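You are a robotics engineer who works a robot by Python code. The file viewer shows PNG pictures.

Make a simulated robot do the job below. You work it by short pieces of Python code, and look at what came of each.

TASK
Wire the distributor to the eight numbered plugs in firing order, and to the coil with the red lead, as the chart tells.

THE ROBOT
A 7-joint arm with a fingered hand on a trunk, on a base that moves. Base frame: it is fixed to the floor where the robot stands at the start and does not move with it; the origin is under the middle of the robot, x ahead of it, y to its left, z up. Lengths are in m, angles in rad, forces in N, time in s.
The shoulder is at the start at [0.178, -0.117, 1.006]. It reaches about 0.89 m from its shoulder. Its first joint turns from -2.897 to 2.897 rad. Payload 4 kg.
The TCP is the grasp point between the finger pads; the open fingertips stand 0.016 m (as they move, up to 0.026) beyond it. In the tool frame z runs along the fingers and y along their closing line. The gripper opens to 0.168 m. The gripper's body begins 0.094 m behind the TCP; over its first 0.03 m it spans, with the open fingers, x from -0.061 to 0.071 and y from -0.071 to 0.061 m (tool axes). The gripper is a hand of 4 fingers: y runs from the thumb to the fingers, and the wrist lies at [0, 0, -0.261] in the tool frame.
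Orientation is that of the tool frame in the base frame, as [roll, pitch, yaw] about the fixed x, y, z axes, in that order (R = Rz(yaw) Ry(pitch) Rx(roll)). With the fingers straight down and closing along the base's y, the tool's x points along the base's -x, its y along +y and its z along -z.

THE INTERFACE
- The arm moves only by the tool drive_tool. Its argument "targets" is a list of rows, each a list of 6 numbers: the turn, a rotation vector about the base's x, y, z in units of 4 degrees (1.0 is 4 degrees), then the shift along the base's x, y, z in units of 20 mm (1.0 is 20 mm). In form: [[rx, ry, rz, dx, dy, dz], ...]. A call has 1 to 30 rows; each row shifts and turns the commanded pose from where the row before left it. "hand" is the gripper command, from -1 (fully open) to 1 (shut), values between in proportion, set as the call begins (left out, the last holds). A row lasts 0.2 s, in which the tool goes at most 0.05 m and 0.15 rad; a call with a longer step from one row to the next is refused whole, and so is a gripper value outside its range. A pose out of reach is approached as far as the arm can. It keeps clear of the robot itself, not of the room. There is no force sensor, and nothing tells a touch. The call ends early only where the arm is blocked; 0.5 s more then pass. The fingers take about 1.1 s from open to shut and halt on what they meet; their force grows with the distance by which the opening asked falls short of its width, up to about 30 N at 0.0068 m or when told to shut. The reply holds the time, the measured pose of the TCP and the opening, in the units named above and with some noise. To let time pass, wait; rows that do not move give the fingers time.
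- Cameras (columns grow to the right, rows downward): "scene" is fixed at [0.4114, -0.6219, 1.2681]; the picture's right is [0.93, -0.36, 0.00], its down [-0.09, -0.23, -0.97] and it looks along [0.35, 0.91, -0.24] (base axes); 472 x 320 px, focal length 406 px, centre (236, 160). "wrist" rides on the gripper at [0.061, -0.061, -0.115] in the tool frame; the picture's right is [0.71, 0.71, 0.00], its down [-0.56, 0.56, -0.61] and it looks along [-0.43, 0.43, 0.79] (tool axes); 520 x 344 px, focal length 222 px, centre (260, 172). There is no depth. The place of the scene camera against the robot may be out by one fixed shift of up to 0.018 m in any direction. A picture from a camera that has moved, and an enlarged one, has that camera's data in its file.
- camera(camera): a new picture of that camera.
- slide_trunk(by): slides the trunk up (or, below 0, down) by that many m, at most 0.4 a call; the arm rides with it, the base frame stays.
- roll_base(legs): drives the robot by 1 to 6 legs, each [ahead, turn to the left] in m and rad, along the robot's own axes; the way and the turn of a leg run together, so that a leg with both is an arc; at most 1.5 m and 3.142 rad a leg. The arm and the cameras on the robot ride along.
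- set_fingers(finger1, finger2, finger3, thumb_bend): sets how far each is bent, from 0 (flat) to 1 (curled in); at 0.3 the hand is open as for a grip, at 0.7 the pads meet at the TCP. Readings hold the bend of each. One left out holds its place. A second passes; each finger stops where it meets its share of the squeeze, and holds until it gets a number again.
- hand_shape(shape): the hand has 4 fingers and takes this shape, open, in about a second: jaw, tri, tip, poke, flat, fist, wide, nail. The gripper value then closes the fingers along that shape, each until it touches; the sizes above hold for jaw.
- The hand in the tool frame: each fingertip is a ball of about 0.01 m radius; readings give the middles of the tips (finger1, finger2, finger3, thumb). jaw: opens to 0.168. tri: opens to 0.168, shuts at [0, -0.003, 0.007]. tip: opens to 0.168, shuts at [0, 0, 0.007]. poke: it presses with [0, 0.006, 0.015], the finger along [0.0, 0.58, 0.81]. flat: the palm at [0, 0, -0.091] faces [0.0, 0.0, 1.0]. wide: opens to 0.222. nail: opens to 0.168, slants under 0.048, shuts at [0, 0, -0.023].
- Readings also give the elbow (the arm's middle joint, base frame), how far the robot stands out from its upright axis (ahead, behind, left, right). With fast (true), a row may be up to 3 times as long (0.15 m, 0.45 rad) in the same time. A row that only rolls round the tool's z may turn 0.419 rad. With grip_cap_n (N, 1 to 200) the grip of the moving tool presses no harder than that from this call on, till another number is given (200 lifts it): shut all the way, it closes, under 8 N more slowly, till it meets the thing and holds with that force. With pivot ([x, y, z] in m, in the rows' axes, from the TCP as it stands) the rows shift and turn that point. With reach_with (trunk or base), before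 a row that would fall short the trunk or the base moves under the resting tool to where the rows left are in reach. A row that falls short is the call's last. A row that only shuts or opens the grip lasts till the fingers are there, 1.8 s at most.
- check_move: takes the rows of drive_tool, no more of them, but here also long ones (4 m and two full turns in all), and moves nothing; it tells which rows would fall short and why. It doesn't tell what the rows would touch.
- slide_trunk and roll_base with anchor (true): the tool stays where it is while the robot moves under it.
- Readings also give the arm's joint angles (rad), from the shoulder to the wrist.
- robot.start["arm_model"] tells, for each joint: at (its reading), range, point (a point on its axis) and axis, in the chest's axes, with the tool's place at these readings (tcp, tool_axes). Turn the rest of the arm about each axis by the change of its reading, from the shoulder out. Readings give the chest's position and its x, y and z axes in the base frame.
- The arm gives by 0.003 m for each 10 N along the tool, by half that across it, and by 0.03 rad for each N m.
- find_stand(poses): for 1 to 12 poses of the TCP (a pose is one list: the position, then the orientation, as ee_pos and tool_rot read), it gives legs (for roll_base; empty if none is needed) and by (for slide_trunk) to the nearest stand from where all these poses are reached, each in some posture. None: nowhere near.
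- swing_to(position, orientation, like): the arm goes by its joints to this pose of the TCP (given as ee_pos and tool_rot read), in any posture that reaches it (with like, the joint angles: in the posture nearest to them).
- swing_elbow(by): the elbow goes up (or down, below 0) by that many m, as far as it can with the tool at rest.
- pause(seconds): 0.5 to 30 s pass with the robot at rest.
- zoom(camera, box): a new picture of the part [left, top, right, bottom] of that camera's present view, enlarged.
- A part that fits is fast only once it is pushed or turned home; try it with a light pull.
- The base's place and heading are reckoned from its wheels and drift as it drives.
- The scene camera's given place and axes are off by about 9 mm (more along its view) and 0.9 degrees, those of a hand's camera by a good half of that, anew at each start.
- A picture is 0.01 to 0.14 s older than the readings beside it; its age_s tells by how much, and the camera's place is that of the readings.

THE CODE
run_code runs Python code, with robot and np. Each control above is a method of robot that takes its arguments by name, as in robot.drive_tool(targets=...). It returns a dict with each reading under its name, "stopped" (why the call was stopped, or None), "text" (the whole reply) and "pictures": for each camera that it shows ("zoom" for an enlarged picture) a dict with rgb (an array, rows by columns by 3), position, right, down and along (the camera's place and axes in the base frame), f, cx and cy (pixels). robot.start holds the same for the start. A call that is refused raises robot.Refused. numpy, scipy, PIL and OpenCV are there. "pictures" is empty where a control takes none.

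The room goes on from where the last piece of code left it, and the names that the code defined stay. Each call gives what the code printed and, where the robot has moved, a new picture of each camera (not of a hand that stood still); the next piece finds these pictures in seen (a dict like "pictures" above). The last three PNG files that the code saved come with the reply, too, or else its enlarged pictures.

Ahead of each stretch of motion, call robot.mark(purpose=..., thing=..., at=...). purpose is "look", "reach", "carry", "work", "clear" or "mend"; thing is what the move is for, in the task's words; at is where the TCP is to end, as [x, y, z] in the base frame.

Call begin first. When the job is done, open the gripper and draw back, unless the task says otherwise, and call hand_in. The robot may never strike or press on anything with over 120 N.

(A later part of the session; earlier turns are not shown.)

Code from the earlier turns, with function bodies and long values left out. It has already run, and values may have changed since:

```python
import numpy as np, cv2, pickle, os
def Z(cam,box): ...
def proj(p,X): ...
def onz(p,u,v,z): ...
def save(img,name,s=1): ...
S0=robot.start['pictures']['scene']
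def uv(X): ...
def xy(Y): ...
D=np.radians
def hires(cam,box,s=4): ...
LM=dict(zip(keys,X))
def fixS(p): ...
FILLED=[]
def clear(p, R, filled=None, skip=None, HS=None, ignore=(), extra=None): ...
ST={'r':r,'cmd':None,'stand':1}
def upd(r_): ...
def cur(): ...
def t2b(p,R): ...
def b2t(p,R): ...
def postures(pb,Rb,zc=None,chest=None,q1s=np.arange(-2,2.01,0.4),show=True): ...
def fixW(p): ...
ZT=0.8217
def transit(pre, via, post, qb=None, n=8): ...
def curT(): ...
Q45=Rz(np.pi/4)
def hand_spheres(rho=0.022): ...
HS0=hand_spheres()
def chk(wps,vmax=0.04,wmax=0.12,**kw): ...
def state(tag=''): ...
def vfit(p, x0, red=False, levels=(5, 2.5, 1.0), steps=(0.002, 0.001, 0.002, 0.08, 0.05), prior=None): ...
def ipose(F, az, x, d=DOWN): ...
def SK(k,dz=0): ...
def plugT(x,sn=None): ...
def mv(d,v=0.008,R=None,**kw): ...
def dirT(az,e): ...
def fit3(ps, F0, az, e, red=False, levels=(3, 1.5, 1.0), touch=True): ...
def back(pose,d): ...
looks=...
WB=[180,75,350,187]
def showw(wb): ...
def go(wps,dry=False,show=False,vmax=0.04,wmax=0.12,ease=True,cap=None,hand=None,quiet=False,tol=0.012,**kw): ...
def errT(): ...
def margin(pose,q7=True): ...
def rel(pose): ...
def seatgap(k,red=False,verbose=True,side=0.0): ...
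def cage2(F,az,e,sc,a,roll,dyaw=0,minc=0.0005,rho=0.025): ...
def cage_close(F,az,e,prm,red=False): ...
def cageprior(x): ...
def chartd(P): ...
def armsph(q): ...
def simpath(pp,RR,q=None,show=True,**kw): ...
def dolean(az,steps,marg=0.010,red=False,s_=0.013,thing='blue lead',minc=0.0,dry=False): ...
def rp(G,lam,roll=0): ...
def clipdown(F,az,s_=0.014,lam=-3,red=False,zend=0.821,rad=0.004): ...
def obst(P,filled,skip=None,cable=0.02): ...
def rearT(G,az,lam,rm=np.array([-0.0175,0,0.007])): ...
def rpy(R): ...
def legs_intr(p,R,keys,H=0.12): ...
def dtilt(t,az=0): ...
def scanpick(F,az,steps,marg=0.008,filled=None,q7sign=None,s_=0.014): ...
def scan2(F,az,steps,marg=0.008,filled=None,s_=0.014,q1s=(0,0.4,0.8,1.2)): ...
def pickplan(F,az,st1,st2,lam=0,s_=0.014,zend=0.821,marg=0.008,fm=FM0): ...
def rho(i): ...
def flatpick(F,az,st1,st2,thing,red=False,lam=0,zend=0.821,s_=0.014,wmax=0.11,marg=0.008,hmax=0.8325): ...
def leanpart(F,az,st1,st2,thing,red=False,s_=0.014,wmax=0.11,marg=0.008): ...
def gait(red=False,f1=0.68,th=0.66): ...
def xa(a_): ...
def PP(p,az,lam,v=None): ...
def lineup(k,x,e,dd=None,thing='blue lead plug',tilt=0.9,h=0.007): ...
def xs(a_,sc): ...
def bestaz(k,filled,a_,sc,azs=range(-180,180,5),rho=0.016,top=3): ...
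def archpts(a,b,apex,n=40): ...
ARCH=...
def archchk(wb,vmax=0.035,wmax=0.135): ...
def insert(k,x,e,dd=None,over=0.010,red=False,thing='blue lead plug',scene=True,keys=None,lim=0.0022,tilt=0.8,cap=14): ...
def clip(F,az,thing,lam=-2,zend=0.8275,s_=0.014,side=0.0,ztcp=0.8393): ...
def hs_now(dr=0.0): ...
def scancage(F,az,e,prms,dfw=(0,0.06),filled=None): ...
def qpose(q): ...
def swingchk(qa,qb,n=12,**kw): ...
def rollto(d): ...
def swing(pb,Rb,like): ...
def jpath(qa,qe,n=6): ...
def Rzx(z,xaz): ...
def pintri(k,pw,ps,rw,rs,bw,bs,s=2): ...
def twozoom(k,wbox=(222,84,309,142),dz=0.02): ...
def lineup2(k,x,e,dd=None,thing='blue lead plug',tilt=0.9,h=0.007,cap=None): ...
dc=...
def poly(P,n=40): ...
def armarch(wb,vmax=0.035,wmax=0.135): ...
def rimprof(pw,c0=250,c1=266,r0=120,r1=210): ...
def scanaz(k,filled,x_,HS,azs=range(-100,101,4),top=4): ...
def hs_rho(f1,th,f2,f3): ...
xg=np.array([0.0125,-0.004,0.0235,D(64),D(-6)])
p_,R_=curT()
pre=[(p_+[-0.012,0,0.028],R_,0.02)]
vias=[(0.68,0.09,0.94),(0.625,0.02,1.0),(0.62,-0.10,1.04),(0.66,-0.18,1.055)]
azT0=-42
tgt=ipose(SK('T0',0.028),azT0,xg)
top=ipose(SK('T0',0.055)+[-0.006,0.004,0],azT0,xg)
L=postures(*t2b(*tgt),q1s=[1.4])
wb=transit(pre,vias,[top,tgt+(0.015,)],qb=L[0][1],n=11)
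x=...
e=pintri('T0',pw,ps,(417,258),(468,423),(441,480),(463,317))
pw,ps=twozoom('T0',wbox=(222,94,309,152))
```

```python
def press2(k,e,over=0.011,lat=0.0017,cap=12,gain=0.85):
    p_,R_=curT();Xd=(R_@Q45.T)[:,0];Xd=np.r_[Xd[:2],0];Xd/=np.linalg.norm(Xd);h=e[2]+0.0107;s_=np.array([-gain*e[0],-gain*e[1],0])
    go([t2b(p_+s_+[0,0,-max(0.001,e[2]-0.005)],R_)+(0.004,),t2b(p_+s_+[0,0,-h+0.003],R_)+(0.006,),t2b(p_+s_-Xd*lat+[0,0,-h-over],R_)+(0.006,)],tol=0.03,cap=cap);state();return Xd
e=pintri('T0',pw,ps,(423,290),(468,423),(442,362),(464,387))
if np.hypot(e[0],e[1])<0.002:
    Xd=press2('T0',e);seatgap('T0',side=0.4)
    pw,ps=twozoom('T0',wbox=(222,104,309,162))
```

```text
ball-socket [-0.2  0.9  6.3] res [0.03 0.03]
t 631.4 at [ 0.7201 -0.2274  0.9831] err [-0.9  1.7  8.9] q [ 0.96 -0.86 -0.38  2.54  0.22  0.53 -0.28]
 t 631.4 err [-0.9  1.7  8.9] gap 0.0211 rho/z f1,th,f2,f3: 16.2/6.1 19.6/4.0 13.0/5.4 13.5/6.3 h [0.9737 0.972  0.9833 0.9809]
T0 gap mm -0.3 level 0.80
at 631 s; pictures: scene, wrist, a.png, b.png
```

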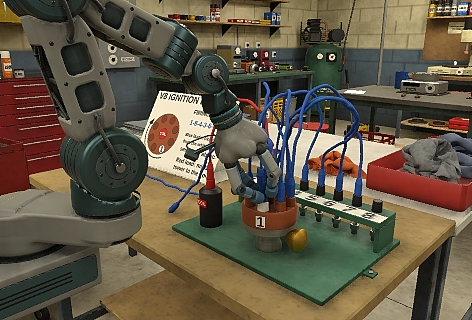

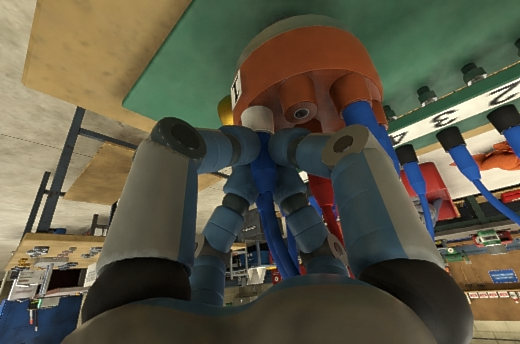

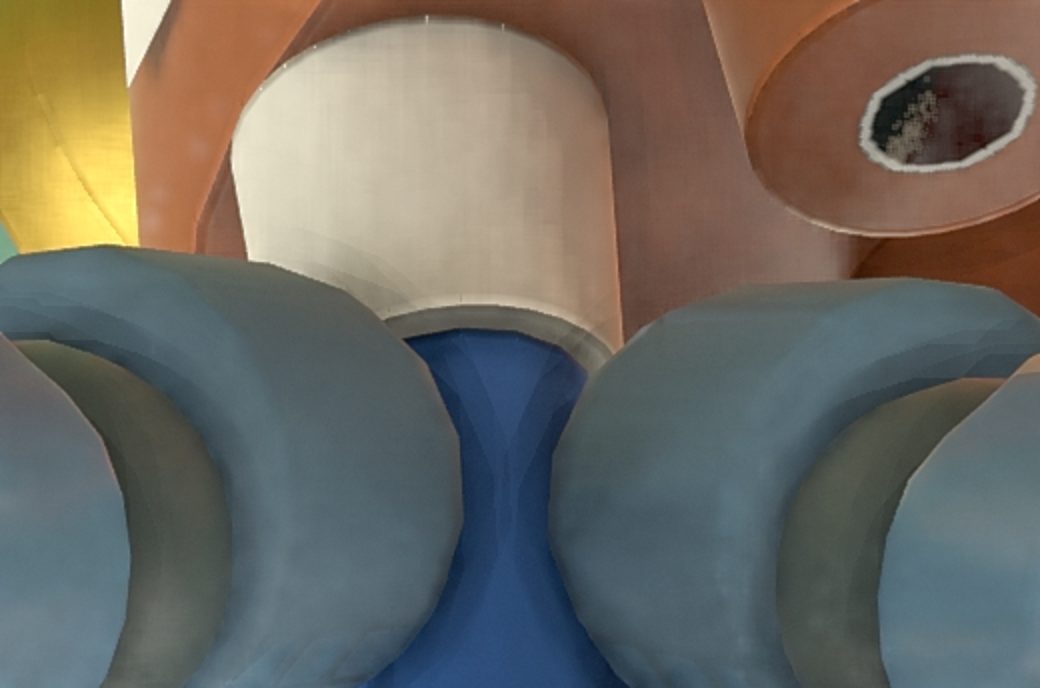

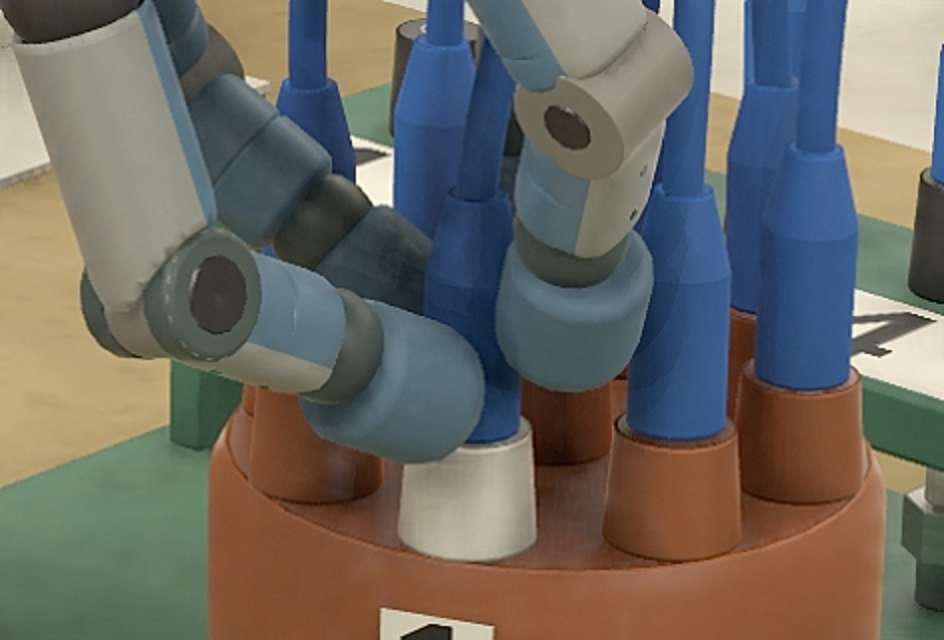

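```python
def pull2(k,Xd,amt=0.004,lat=0.0019):
    robot.mark(purpose='work',thing='light pull on the plug in '+k,at=[float(v) for v in cur()[0]])
    mv(np.array([0,0,errT()[2]+amt])+Xd*lat,v=0.008,tol=0.03);state()
pull2('T0',Xd,0.004);seatgap('T0',side=0.4)
pw,ps=twozoom('T0',wbox=(222,104,309,162))
```

```text
t 632.3 at [ 0.7207 -0.2281  0.9841] err [ 1.1 -0.4 -3. ] q [ 1.04 -0.99 -0.34  2.5   0.24  0.55 -0.25]
 t 632.3 err [ 1.1 -0.4 -3. ] gap 0.0207 rho/z f1,th,f2,f3: 15.6/6.8 18.8/5.1 13.0/5.4 13.5/6.3 h [0.9746 0.9723 0.9842 0.9818]
T0 gap mm -0.1 level 0.90
at 632 s; pictures: scene, wrist, a.png, b.png
```

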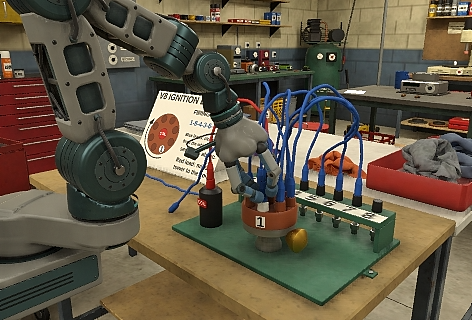

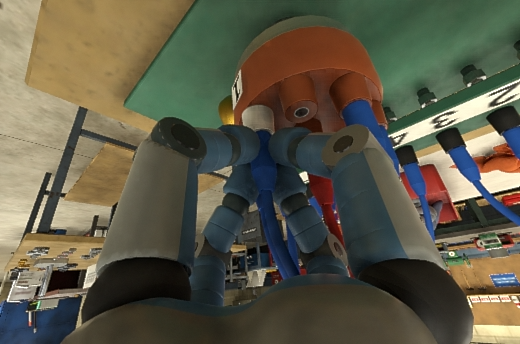

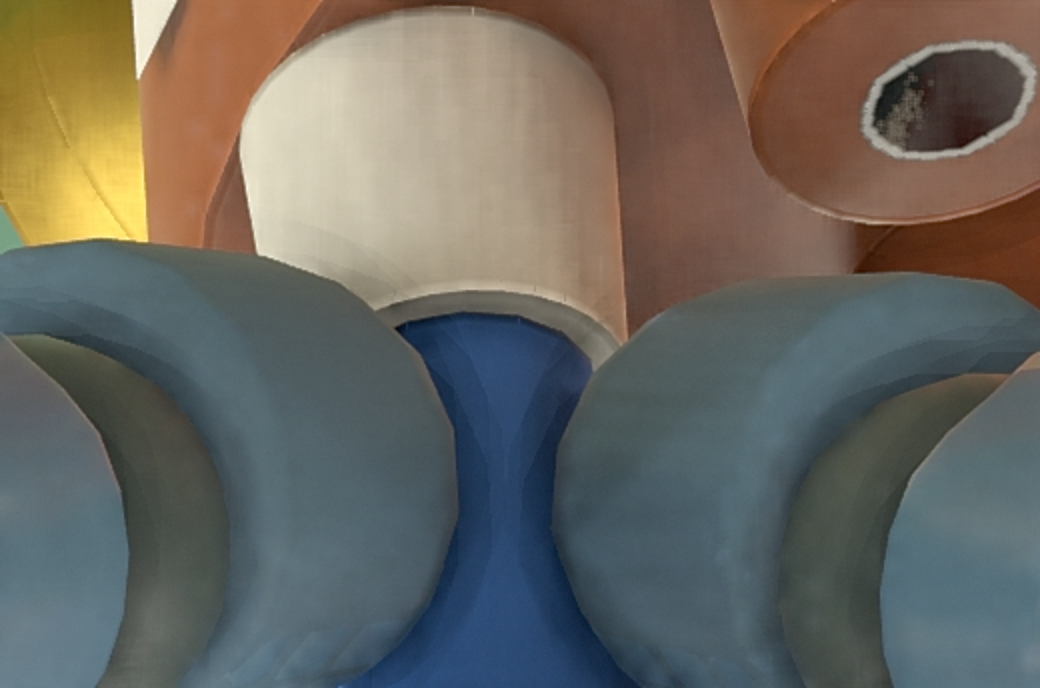

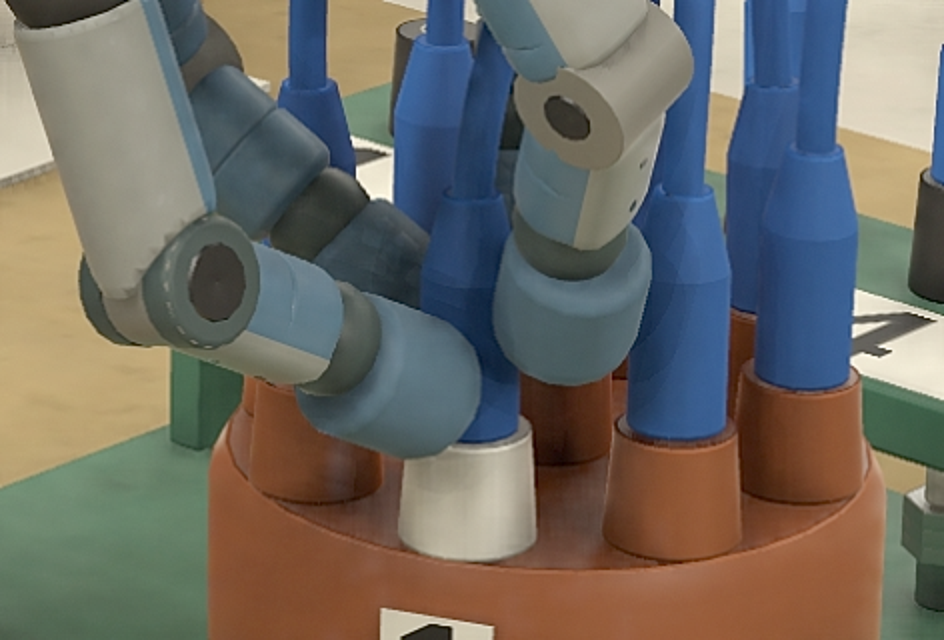

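```python
pm,Rm=b2t(*cur());p_,R_=curT()
for r_ in (0.018,0.020,0.022): print(r_,[clear(pm+[-0.002,0.0015,0.002+dz],Rm,HS=hand_spheres(r_),ignore=('T0',)) for dz in (0,0.008,0.016)])
end=p_+np.array([-0.062,0.035,0.042])
robot.mark(purpose='clear',thing='blue lead plug in the white tower',at=[float(v) for v in t2b(end,R_)[0]])
go([t2b(p_+[0,0,-0.0025],R_)+(0.006,)],tol=0.02)
upd(robot.drive_tool(targets=[[0,0,0,0,0,0]],hand=0.72,grip_cap_n=14));state()
p_,R_=curT()
wb=[t2b(p_+[0,0,0.016]+Xd*0.002,R_)+(0.008,),t2b(p_+[0,0,0.028]+Xd*0.016,R_)+(0.012,),t2b(end,R_)+(0.02,)]
if chk(wb): go(wb);state()
FILLED.append('T0')
for k in ['T0','T7','T6','C','T2']: seatgap(k,red=(k=='C'))
save(hires('scene',(90,60,390,260),4)['rgb'],'a.png')
```

```text
0.018 [(0.0, 'plugC', 'f2'), (0.0028, 'plugC', 'f2'), (0.0034, 'plugC', 'f2')]
0.02 [(-0.0011, 'plugC', 'f2'), (0.0015, 'plugC', 'f2'), (0.0022, 'plugC', 'f2')]
0.022 [(-0.0021, 'plugC', 'f2'), (0.0004, 'plugC', 'f2'), (0.0011, 'plugC', 'f2')]
t 632.7 at [ 0.7209 -0.2281  0.984 ] err [ 1.3 -0.4 -0.6] q [ 1.04 -0.99 -0.34  2.5   0.24  0.55 -0.25]
 t 633.5 err [ 0.8 -1.4  0.4] gap 0.025 rho/z f1,th,f2,f3: 20.4/6.2 20.9/5.8 20.5/5.8 20.6/6.1 h [0.9746 0.9717 0.9878 0.9843]
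n 8 ikerr 0.0002 worst (-0.0021, 'plugC', 'f2', 0) chart (0.458, 'f1', 0) table 0.138 q [ 1.08 -1.42 -0.66  2.56  0.54  0.85 -0.17]
every row is in reach
t 635.8 at [ 0.6594 -0.1924  1.0299] err [1.8 0.3 0.8] q [ 1.32 -1.64 -0.48  2.44  0.51  0.79 -0.13]
 t 635.8 err [1.8 0.3 0.8] gap 0.0235 rho/z f1,th,f2,f3: 20.4/6.2 20.5/7.7 21.3/6.0 20.3/7.3 h [1.0195 1.0151 1.0328 1.0282]
T0 gap mm 0.4 level 1.00
T7 gap mm 0.5 level 1.00
T6 gap mm -0.1 level 1.00
C gap mm 0.3 level 0.89
T2 gap mm -0.0 level 1.00
at 636 s; pictures: scene, wrist, a.png
```

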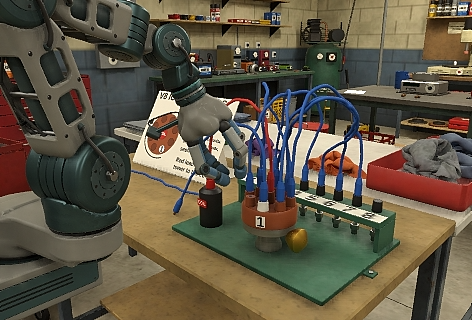

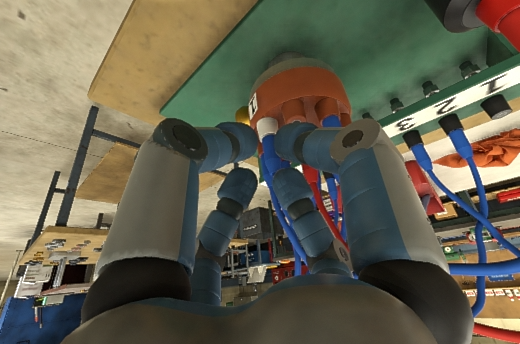

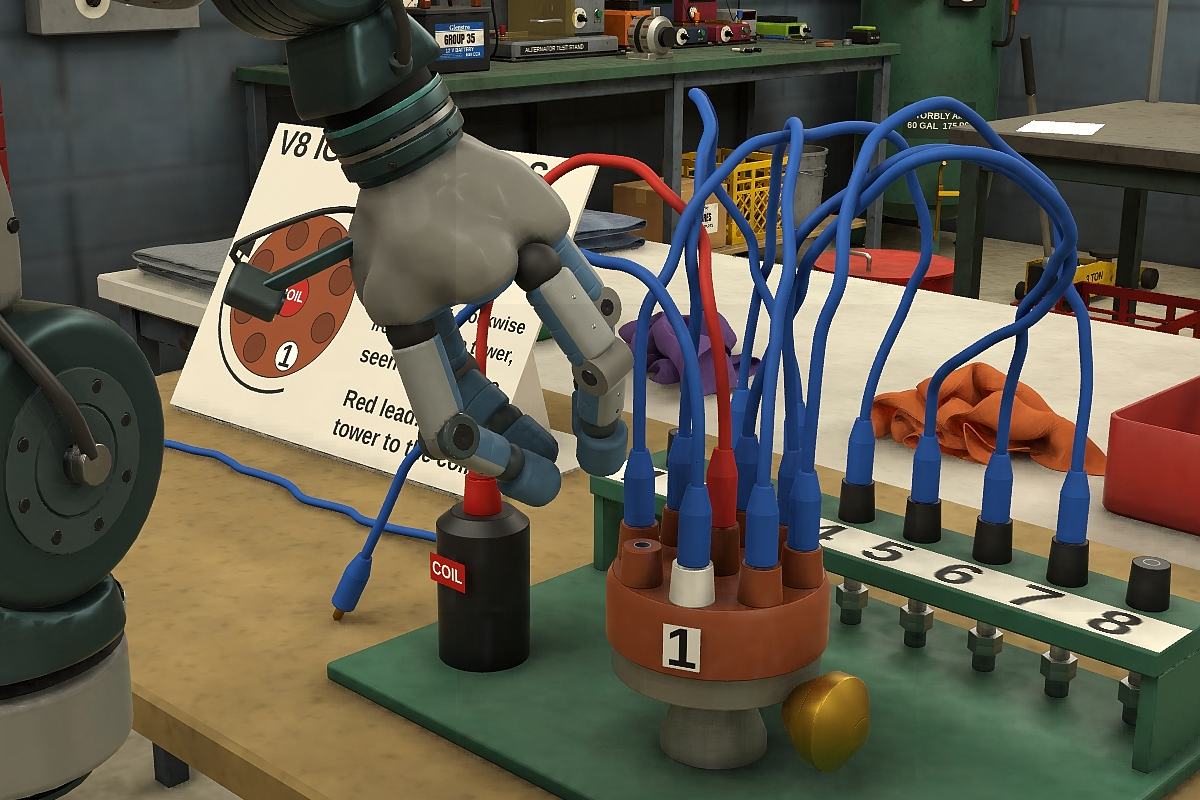

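```python
Ps=fixS(S0);X=uv(onz(Ps,90+338/4,60+615/4,ZT+0.003));print(X)
u,v=proj(Ps,xy(X+[0,0,0.02]));ps_=fixS(Z('scene',[u-39,v-26,u+39,v+27]))
res=[]
for az0,e0 in ((100,-60),(130,-66),(80,-50)):
    Fq,azq,eq,im=fit3([ps_],X-0.0107*dirT(D(az0),D(e0)),D(az0),D(e0));res.append((Fq,azq,eq,im))
save(np.hstack([r[3][:,130:350] for r in res]),'a.png',2)
```

```text
[0.7284 0.0994 0.8247]
F [0.7303 0.0951 0.8342] az 106.7 e -62.6 score 0.49
F [0.73   0.0947 0.8344] az 106.7 e -62.6 score 0.49
F [0.7303 0.0951 0.8342] az 106.7 e -62.6 score 0.49
at 636 s; pictures: a.png
```

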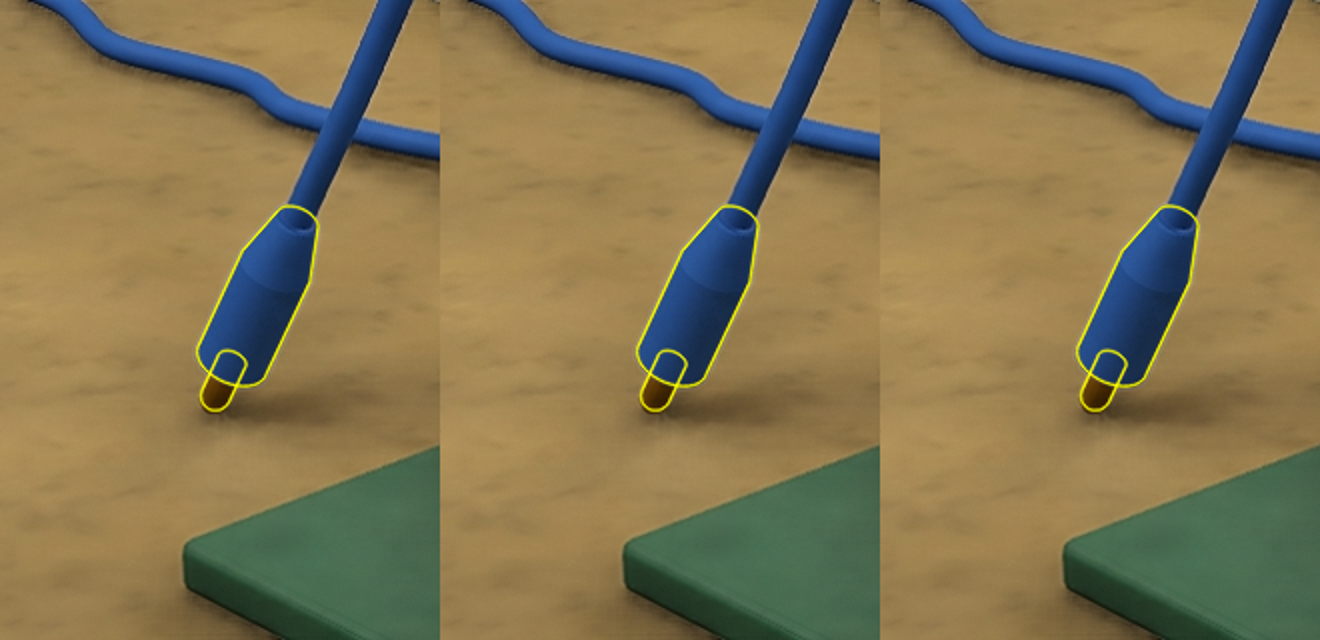

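```python
F2,az2,e2=res[0][:3];F2=F2+[0.001,-0.001,0]
ARCH['L4']=poly([(0.717,-0.227,1.0),(0.725,-0.215,1.06),(0.73,-0.16,1.095),(0.735,-0.09,1.08),(0.737,-0.03,1.03),(0.74,0.03,0.95),(0.738,0.06,0.905),(0.736,0.077,0.871)])
prm=(0.026,56,0,0);gp,up=cage2(F2,az2,e2,*prm)
L=postures(*t2b(*gp),q1s=[0.4,0.8,1.2])
vias=[(0.632,-0.11,1.035),(0.635,0.0,1.025),(0.675,0.085,0.99)]
wb=transit([],vias,[back(gp,0.075),back(gp,0.04)+(0.02,)],n=8,qb=L[1][1]);print(chk(wb+[t2b(*gp)]));archchk(wb);armarch(wb);showw(wb)
```

```text
[ 0.4  -1.06  0.24  2.26  0.14  0.68  1.07] margin 0.31
[ 0.8  -1.51  0.42  1.98  0.15  0.79  1.11] margin 0.59
[ 1.2  -1.9   0.62  1.64  0.17  0.92  1.06] margin 0.46
n 15 ikerr 0.0 worst (0.0303, 'board', 'f3', 15) chart (0.189, 'f1', 15) table 0.024 q [ 0.78 -1.5   0.41  1.99  0.15  0.78  1.11]
every row is in reach
True
{'red': (0.053, 'f2', 0), 'T4': (0.098, 'f2', 0), 'T5': (0.106, 'f2', 0), 'T6': (0.097, 'f2', 0), 'T3': (0.073, 'f2', 0), 'T2': (0.037, 'f2', 0), 'T7': (0.07, 'f2', 0), 'L4': (0.003, 'f3', 14)}
arm {'red': (0.073, 16, 14), 'T4': (0.176, 16, 0), 'T5': (0.18, 16, 0), 'T6': (0.168, 16, 0), 'T3': (0.144, 16, 0), 'T2': (0.114, 16, 0), 'T7': (0.132, 16, 0), 'L4': (0.072, 16, 14)}
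[ 0.64  -0.148  1.034] z [ 0.38 -0.13 -0.92] Xaz 134
[ 0.631 -0.103  1.035] z [ 0.34 -0.05 -0.94] Xaz 134
[ 0.627 -0.055  1.032] z [ 0.28 -0.01 -0.96] Xaz 136
[ 0.632 -0.009  1.026] z [ 0.23  0.01 -0.97] Xaz 136
[0.651 0.034 1.016] z [ 0.19 -0.   -0.98] Xaz 133
[0.67  0.075 0.998] z [ 0.15 -0.03 -0.99] Xaz 128
[0.691 0.094 0.973] z [ 0.09 -0.07 -0.99] Xaz 120
[0.732 0.092 0.939] z [ 0.03 -0.11 -0.99] Xaz 107
[0.733 0.088 0.904] z [ 0.03 -0.11 -0.99] Xaz 107
at 636 s; pictures: scene, wrist
```

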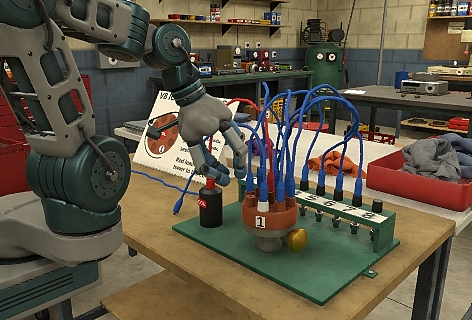

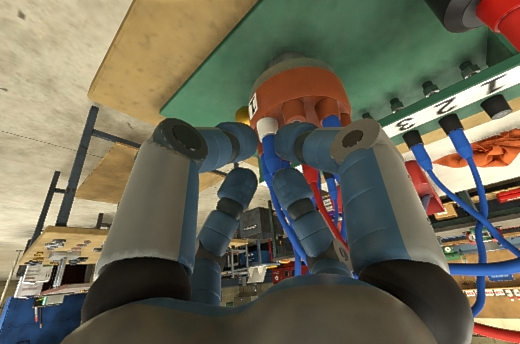

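```python
robot.mark(purpose='reach',thing='other plug of the blue lead for plug 1',at=[float(v) for v in t2b(*gp)[0]]);ok=go(wb,hand=0.58,cap=14,wmax=0.14);state()
pw,ps=looks(F2-0.012*dirT(az2,e2));Fa,aza,ea,im=fit3([pw],F2,az2,e2);Fb,azb,eb,imb=fit3([ps],F2,az2,e2);save(np.hstack([im,imb]),'a.png',1.3)
```

```text
t 638.8 at [0.734  0.0877 0.9047] err [ 0.9 -0.1  0.8] q [ 0.89 -1.62  0.39  1.86  0.18  0.93  1.09]
 t 638.8 err [ 0.9 -0.1  0.8] gap 0.0356 rho/z f1,th,f2,f3: 27.6/7.4 27.1/6.7 27.5/6.0 27.2/7.0 h [0.895  0.8959 0.901  0.8999]
F [0.7313 0.0921 0.8335] az 109.2 e -63.5 score 0.51
F [0.7299 0.0946 0.8342] az 107.8 e -62.8 score 0.49
at 639 s; pictures: scene, wrist, a.png
```

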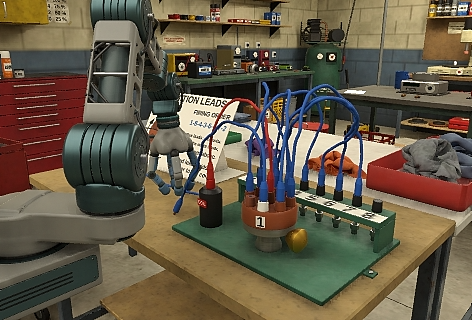

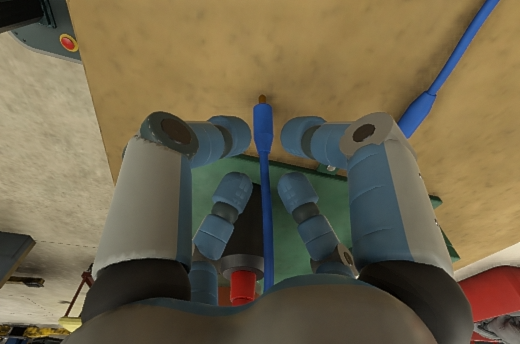

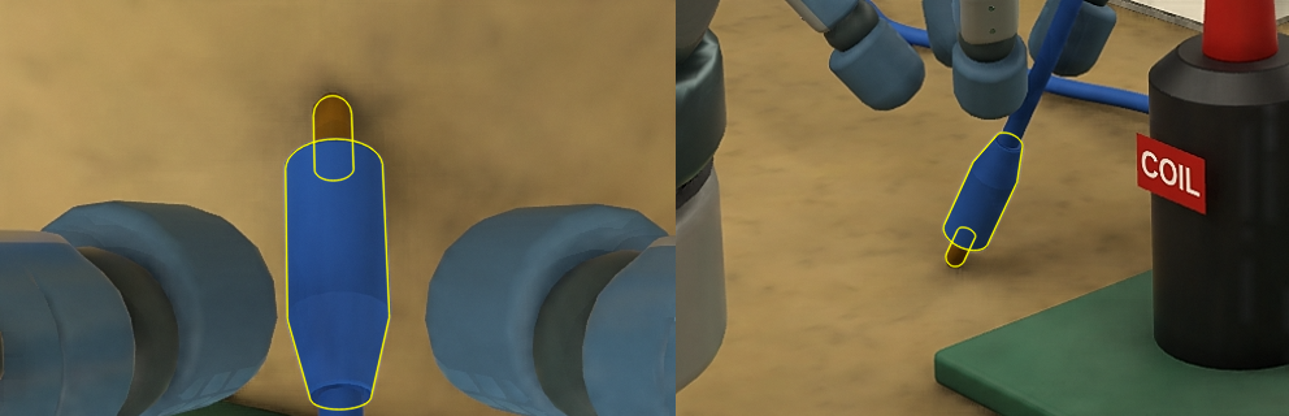

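```python
F2,az2,e2=Fa,D(108.5),D(-63)
prm=(0.0255,56,0,0)
x=cage_close(F2,az2,e2,prm)
ARCH.pop('L4',None)
for az_ in (-100,-85,-70,-55,-40):
    pz=ipose(SK('P1'),az_,x);m=margin(pz)
    if m:
        P,r_=armsph(m[1]);dc=(chartd(np.vstack([HS0[0]@pz[1].T+pz[0],P]))-np.r_[HS0[1],r_]).min()
    print(az_,clear(*pz,HS=hand_spheres(0.016),ignore=('P1',)),None if m is None else (round(m[0],2),np.round(m[1],2),round(dc,3)))
```

```text
t 640.3 at [0.7345 0.0821 0.8627] err [0.6 0.1 0.3] q [ 0.89 -1.62  0.47  1.91  0.17  0.8   1.08]
 t 640.3 err [0.6 0.1 0.3] gap 0.0356 rho/z f1,th,f2,f3: 27.6/7.4 27.1/6.7 27.5/6.0 27.2/7.0 h [0.8529 0.8537 0.8591 0.8581]
 t 641.7 err [0.7 0.3 0.6] gap 0.0126 rho/z f1,th,f2,f3: 16.9/6.6 16.2/7.6 16.8/7.0 17.5/6.8 h [0.855  0.8541 0.8575 0.8578]
F [0.0167 0.     0.0251] a 52.3 b -0.1 | s18 up7.4 r14.1 | s17 up6.2 r13.5 | s32 up-11.4 r16.5 | s32 up-11.7 r17.2 score 0.30
-100 (0.0202, 'plugP2', 'f2') None
-85 (0.0216, 'plugP2', 'f3') (np.float64(0.16), array([-0.4 ,  0.07,  0.9 ,  1.06,  1.31,  0.91, -0.15]), np.float64(0.087))
-70 (0.0182, 'plugP2', 'f3') (np.float64(0.55), array([-0.8 ,  0.63,  0.73,  1.33,  0.91,  0.71, -0.13]), np.float64(0.12))
-55 (0.0148, 'plugP2', 'f3') (np.float64(0.81), array([-0.8 ,  0.7 ,  0.54,  1.63,  0.66,  0.51, -0.18]), np.float64(0.141))
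-40 (0.0126, 'plugP2', 'f3') (np.float64(1.06), array([-1.2 ,  1.29,  0.62,  1.49,  0.4 ,  0.44, -0.45]), np.float64(0.157))
at 642 s; pictures: scene, wrist, b.png
```

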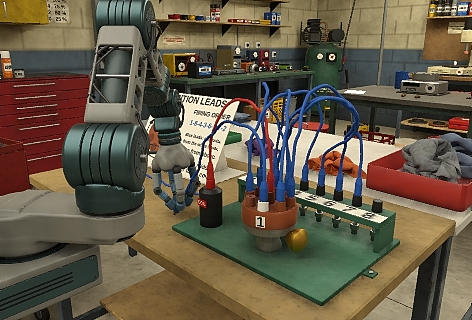

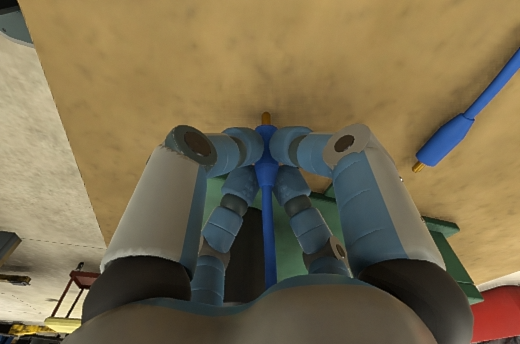

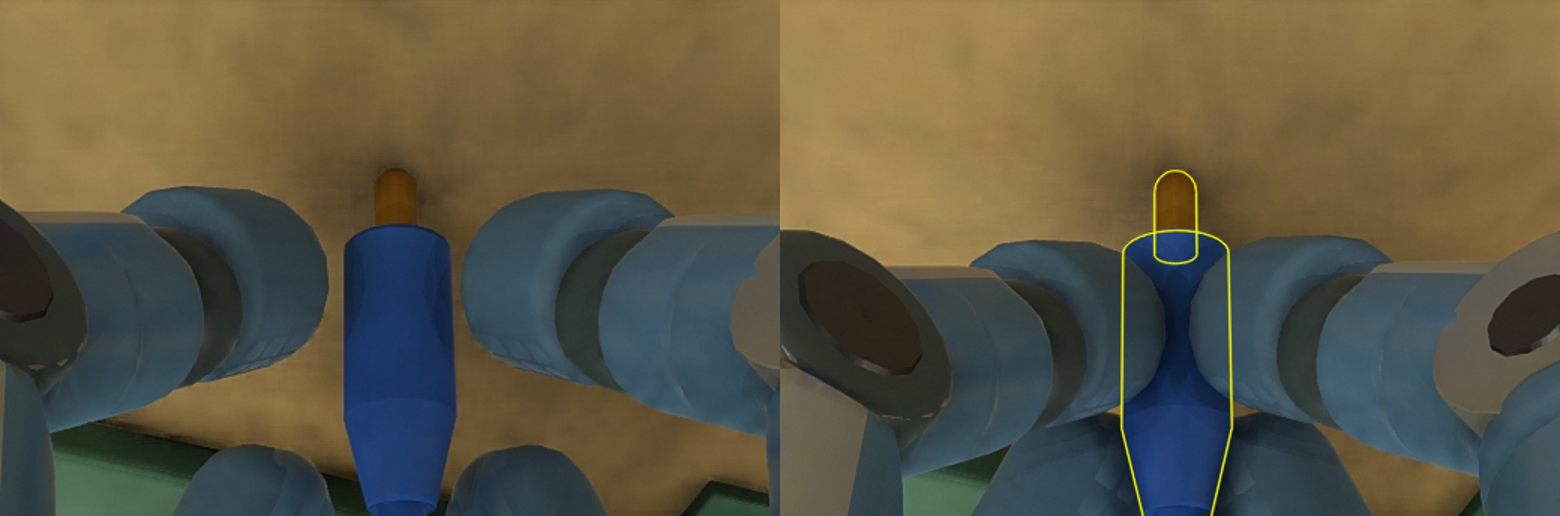

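```python
azP1=-62;xg=x.copy();xg[3]=D(57);xg[:3]=xs(57,0.025)[:3]
tgt=ipose(SK('P1',0.028),azP1,xg);top=ipose(SK('P1',0.06)+[-0.003,0.006,0],azP1,xg)
L=postures(*t2b(*tgt),q1s=[-0.4,0])
p_,R_=curT();pre=[(p_+[-0.006,0,0.03],R_,0.02)]
vias=[(0.69,0.07,1.02),(0.675,0.02,1.15),(0.73,-0.02,1.225),(0.83,0.0,1.21),(0.915,0.015,1.11)]
wb=transit(pre,vias,[top,tgt+(0.015,)],qb=L[-1][1],n=12);ok=chk(wb,vmax=0.033,wmax=0.11);archchk(wb);armarch(wb);showw(wb)
if ok and ST['chart']>0.05:
    robot.mark(purpose='carry',thing='blue lead to plug 1',at=[float(v) for v in t2b(*tgt)[0]])
    ok=go(wb[:11],vmax=0.033,wmax=0.11,cap=7);state()
    w=fixW(Z('wrist',WB));x2,im=vfit(w,x,prior=cageprior);save(im,'b.png',1.5)
    save(hires('scene',(150,0,400,250),4)['rgb'],'a.png')
```

```text
[-0.4   0.15  0.47  1.6   0.8   0.74 -0.1 ] margin 0.66
[ 0.   -0.43  0.49  1.58  0.9   0.81 -0.02] margin 0.56
n 27 ikerr 0.0001 worst (0.0168, 'plugP2', 'f3', 27) chart (0.15, 'arm', 27) table 0.022 q [ 0.48 -1.07  0.74  1.17  1.18  0.94 -0.18]
every row is in reach
{'red': (0.058, 'f3', 14), 'T4': (0.164, 'f3', 18), 'T5': (0.161, 'f3', 26), 'T6': (0.199, 'f3', 15), 'T3': (0.064, 'f3', 26), 'T2': (0.112, 'f3', 26), 'T7': (0.016, 'f3', 26)}
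arm {'red': (0.062, 16, 0), 'T4': (0.218, 16, 26), 'T5': (0.222, 16, 26), 'T6': (0.262, 16, 15), 'T3': (0.129, 16, 26), 'T2': (0.174, 16, 26), 'T7': (0.097, 16, 26)}
[0.728 0.082 0.892] z [ 0.04 -0.12 -0.99] Xaz 108
[0.707 0.081 0.949] z [ 0.1  -0.1  -0.99] Xaz 115
[0.692 0.073 1.005] z [ 0.16 -0.04 -0.99] Xaz 119
[0.685 0.056 1.061] z [ 0.24  0.03 -0.97] Xaz 120
[0.677 0.032 1.116] z [ 0.32  0.11 -0.94] Xaz 120
[0.678 0.014 1.168] z [ 0.4   0.19 -0.9 ] Xaz 119
[ 0.714 -0.012  1.219] z [ 0.54  0.2  -0.82] Xaz 113
[ 0.762 -0.02   1.223] z [ 0.58  0.12 -0.81] Xaz 108
[ 0.823 -0.002  1.212] z [ 0.59  0.01 -0.81] Xaz 106
[0.868 0.01  1.183] z [ 0.55 -0.12 -0.83] Xaz 105
[0.904 0.017 1.13 ] z [ 0.46 -0.25 -0.85] Xaz 108
[0.929 0.009 1.079] z [ 0.36 -0.38 -0.85] Xaz 112
[ 0.947 -0.004  1.023] z [ 0.26 -0.48 -0.84] Xaz 118
[ 0.95  -0.01   0.991] z [ 0.26 -0.48 -0.84] Xaz 118
t 646.3 at [0.9045 0.018  1.1306] err [0.2 0.9 0.3] q [ 0.63 -1.32  0.33  1.25  1.18  1.02 -0.09]
 t 646.3 err [0.2 0.9 0.3] gap 0.0133 rho/z f1,th,f2,f3: 15.3/6.6 15.8/6.6 17.3/6.4 16.1/5.9 h [1.1243 1.1168 1.1341 1.1266]
F [0.0143 0.0009 0.0255] a 58.8 b 0.8 | s18 up6.4 r12.4 | s18 up6.9 r13.9 | s30 up-12.8 r17.4 | s30 up-11.8 r16.8 score 0.20
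at 646 s; pictures: scene, wrist, b.png, a.png
```

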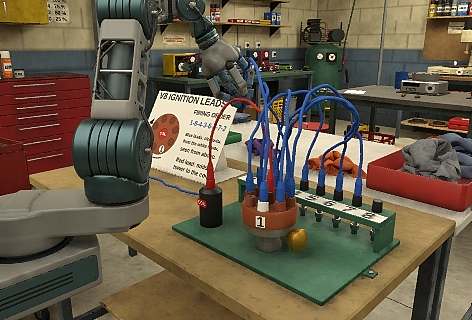

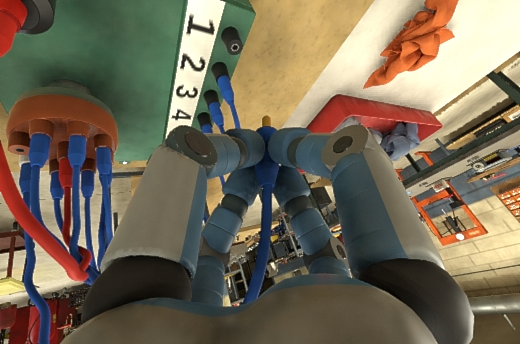

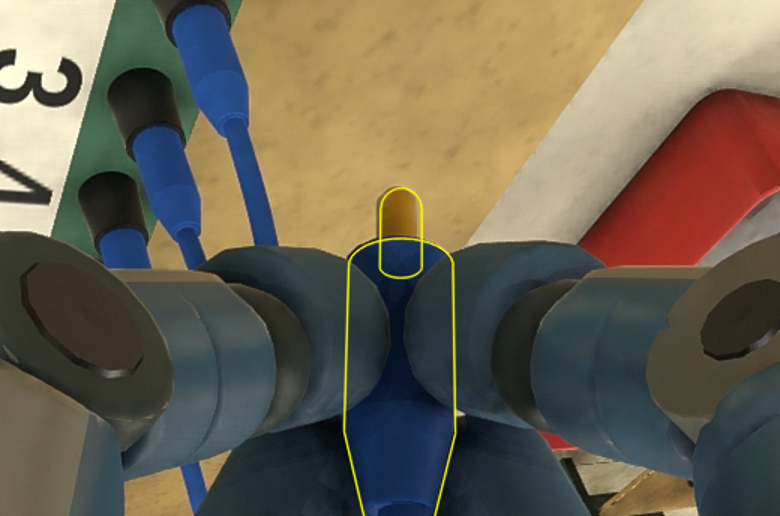

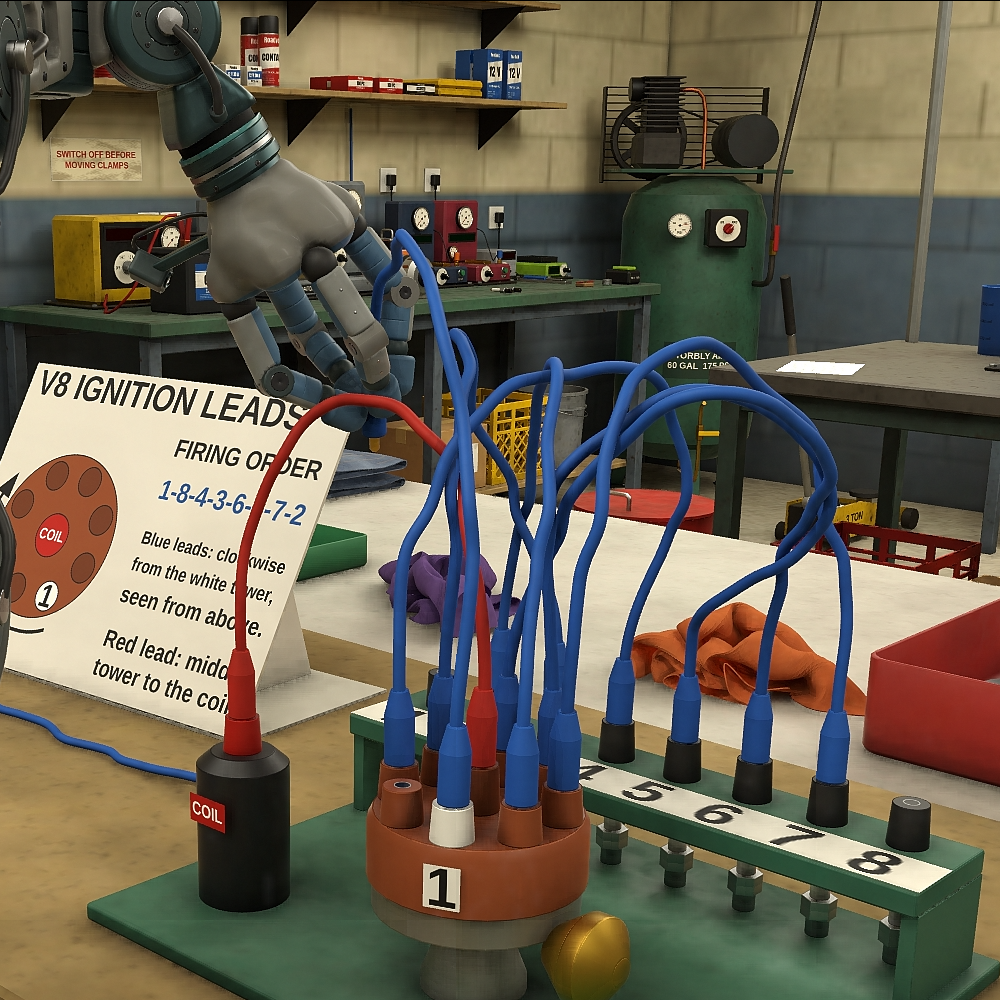

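```python
x=np.array([0.0135,0.0006,0.0275,D(60),D(0.8)])
tgt=ipose(SK('P1',0.028),azP1,x);top=ipose(SK('P1',0.06)+[-0.003,0.006,0],azP1,x)
wb2=wb[11:12]+[t2b(*top),t2b(*tgt)+(0.015,)]
if chk(wb2,vmax=0.03,wmax=0.11) and ST['chart']>0.05:
    ok=go(wb2,vmax=0.03,wmax=0.11,cap=7);state()
    w=fixW(Z('wrist',WB));x,im=vfit(w,x,prior=cageprior);save(im,'c.png',1.5)
    pw,ps=twozoom('P1',dz=0.012);print(proj(pw,LM['P1'])*2,proj(ps,LM['P1'])*2);F_,d_=plugT(x);print('kin',np.round((F_+0.0107*d_-SK('P1'))*1000,1),d_)
```

```text
n 8 ikerr 0.0001 worst (0.015, 'plugP2', 'f3', 8) chart (0.153, 'cam', 6) table 0.145 q [ 0.46 -1.01  0.73  1.16  1.15  0.99 -0.21]
every row is in reach
t 648.4 at [ 0.952  -0.0095  0.9901] err [ 1.8  1.1 -0.1] q [ 0.43 -0.98  0.71  1.2   1.13  0.98 -0.19]
 t 648.4 err [ 1.8  1.1 -0.1] gap 0.0134 rho/z f1,th,f2,f3: 15.3/6.6 15.8/6.6 17.3/6.4 16.1/5.9 h [0.9791 0.9791 0.9905 0.9908]
F [0.0148 0.0001 0.0243] a 58.4 b -0.6 | s18 up5.5 r12.3 | s17 up6.0 r13.2 | s30 up-13.6 r18.0 | s29 up-12.6 r17.3 score 0.20
[524.5926 210.5251] [471.0977 362.6202]
kin [-0.2  3.3 19.3] [-0.0337  0.0115 -0.9994]
at 648 s; pictures: scene, wrist, c.png, a.png, b.png
```

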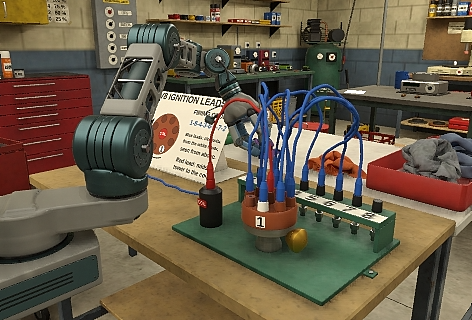

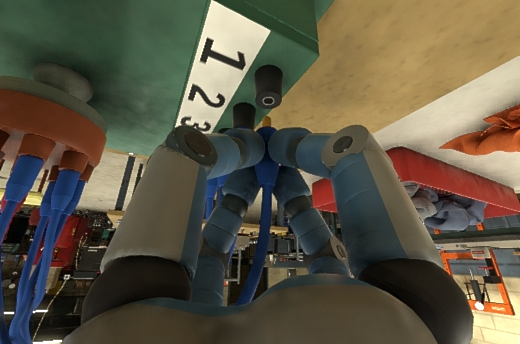

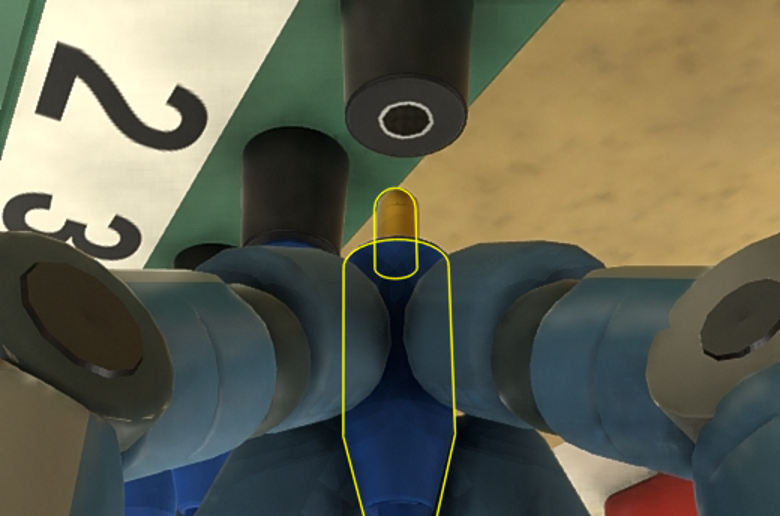

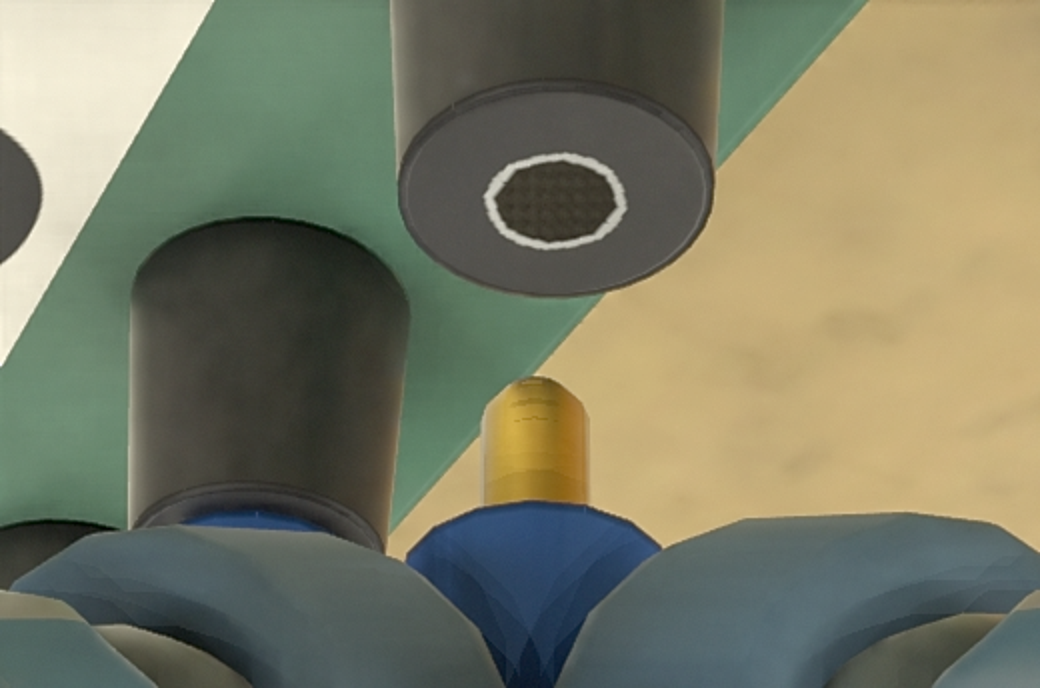

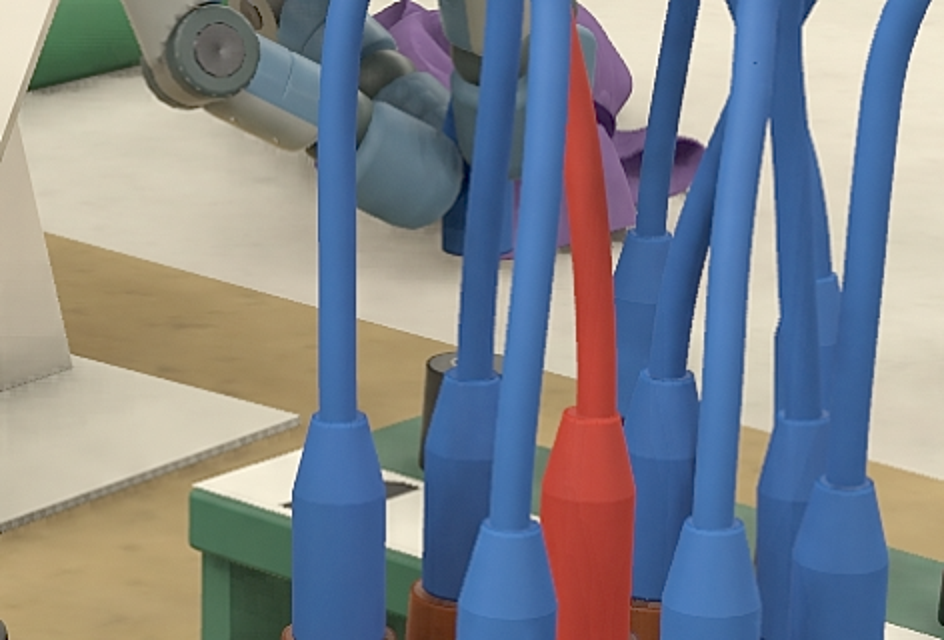

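```python
e=pintri('P1',pw,ps,(556,201),(470.5,362),(535,429),(475,292))
if np.hypot(e[0],e[1])<0.005:
    lineup2('P1',x,e,None,cap=7);state()
    pw,ps=twozoom('P1',dz=0.012)
```

```text
ball-socket [-0.6 -1.3 17.4] res [0.14 0.14]
t 649.1 at [ 0.9516 -0.0103  0.982 ] err [ 0.7 -1.   2.2] q [ 0.45 -1.    0.73  1.2   1.1   0.98 -0.15]
 t 649.1 err [ 0.7 -1.   2.2] gap 0.0134 rho/z f1,th,f2,f3: 15.3/6.6 15.8/6.6 17.3/6.4 16.1/5.9 h [0.971  0.971  0.9824 0.9827]
at 649 s; pictures: scene, wrist, a.png, b.png
```

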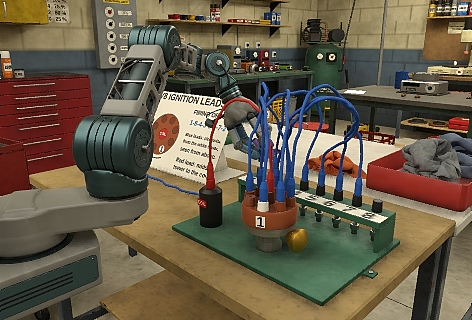

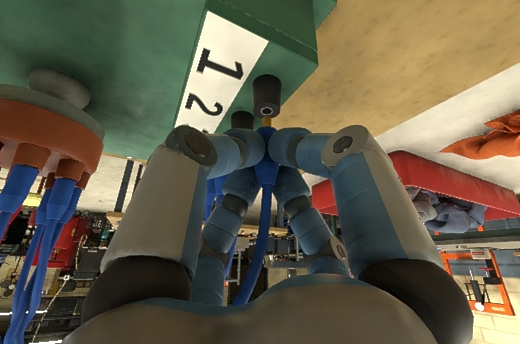

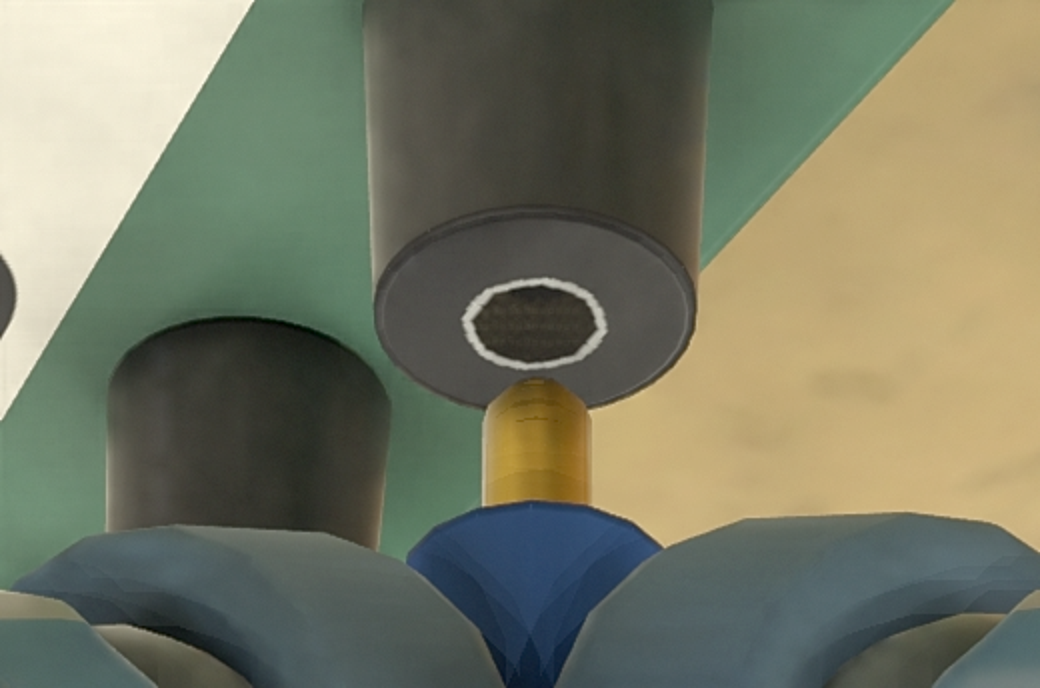

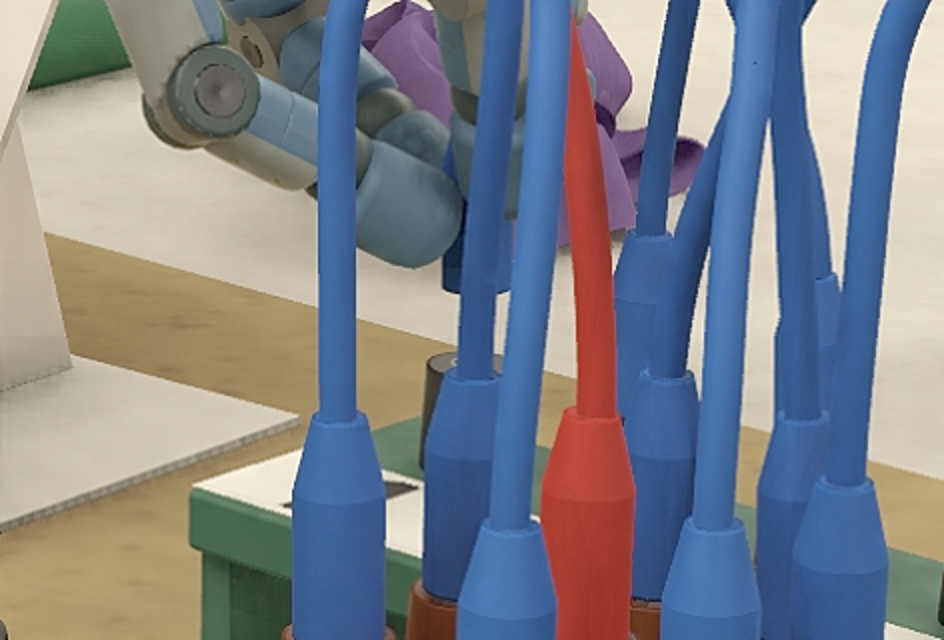

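```python
e=pintri('P1',pw,ps,(535,323),(470.5,362),(537,430),(474.5,330))
if np.hypot(e[0],e[1])<0.0022:
    Xd=press2('P1',e,over=0.010,gain=0.9)
    pw,ps=twozoom('P1',wbox=(222,94,309,152),dz=0.012)
```

```text
ball-socket [ 0.5 -0.5  7.7] res [0.11 0.11]
t 650.8 at [ 0.9511 -0.0093  0.961 ] err [-0.2  1.   9.6] q [ 0.51 -1.06  0.76  1.22  1.03  0.95 -0.05]
 t 650.8 err [-0.2  1.   9.6] gap 0.0148 rho/z f1,th,f2,f3: 15.0/5.5 14.8/6.3 17.2/4.6 16.1/5.9 h [0.9508 0.9501 0.9632 0.9616]
at 651 s; pictures: scene, wrist, a.png, b.png
```

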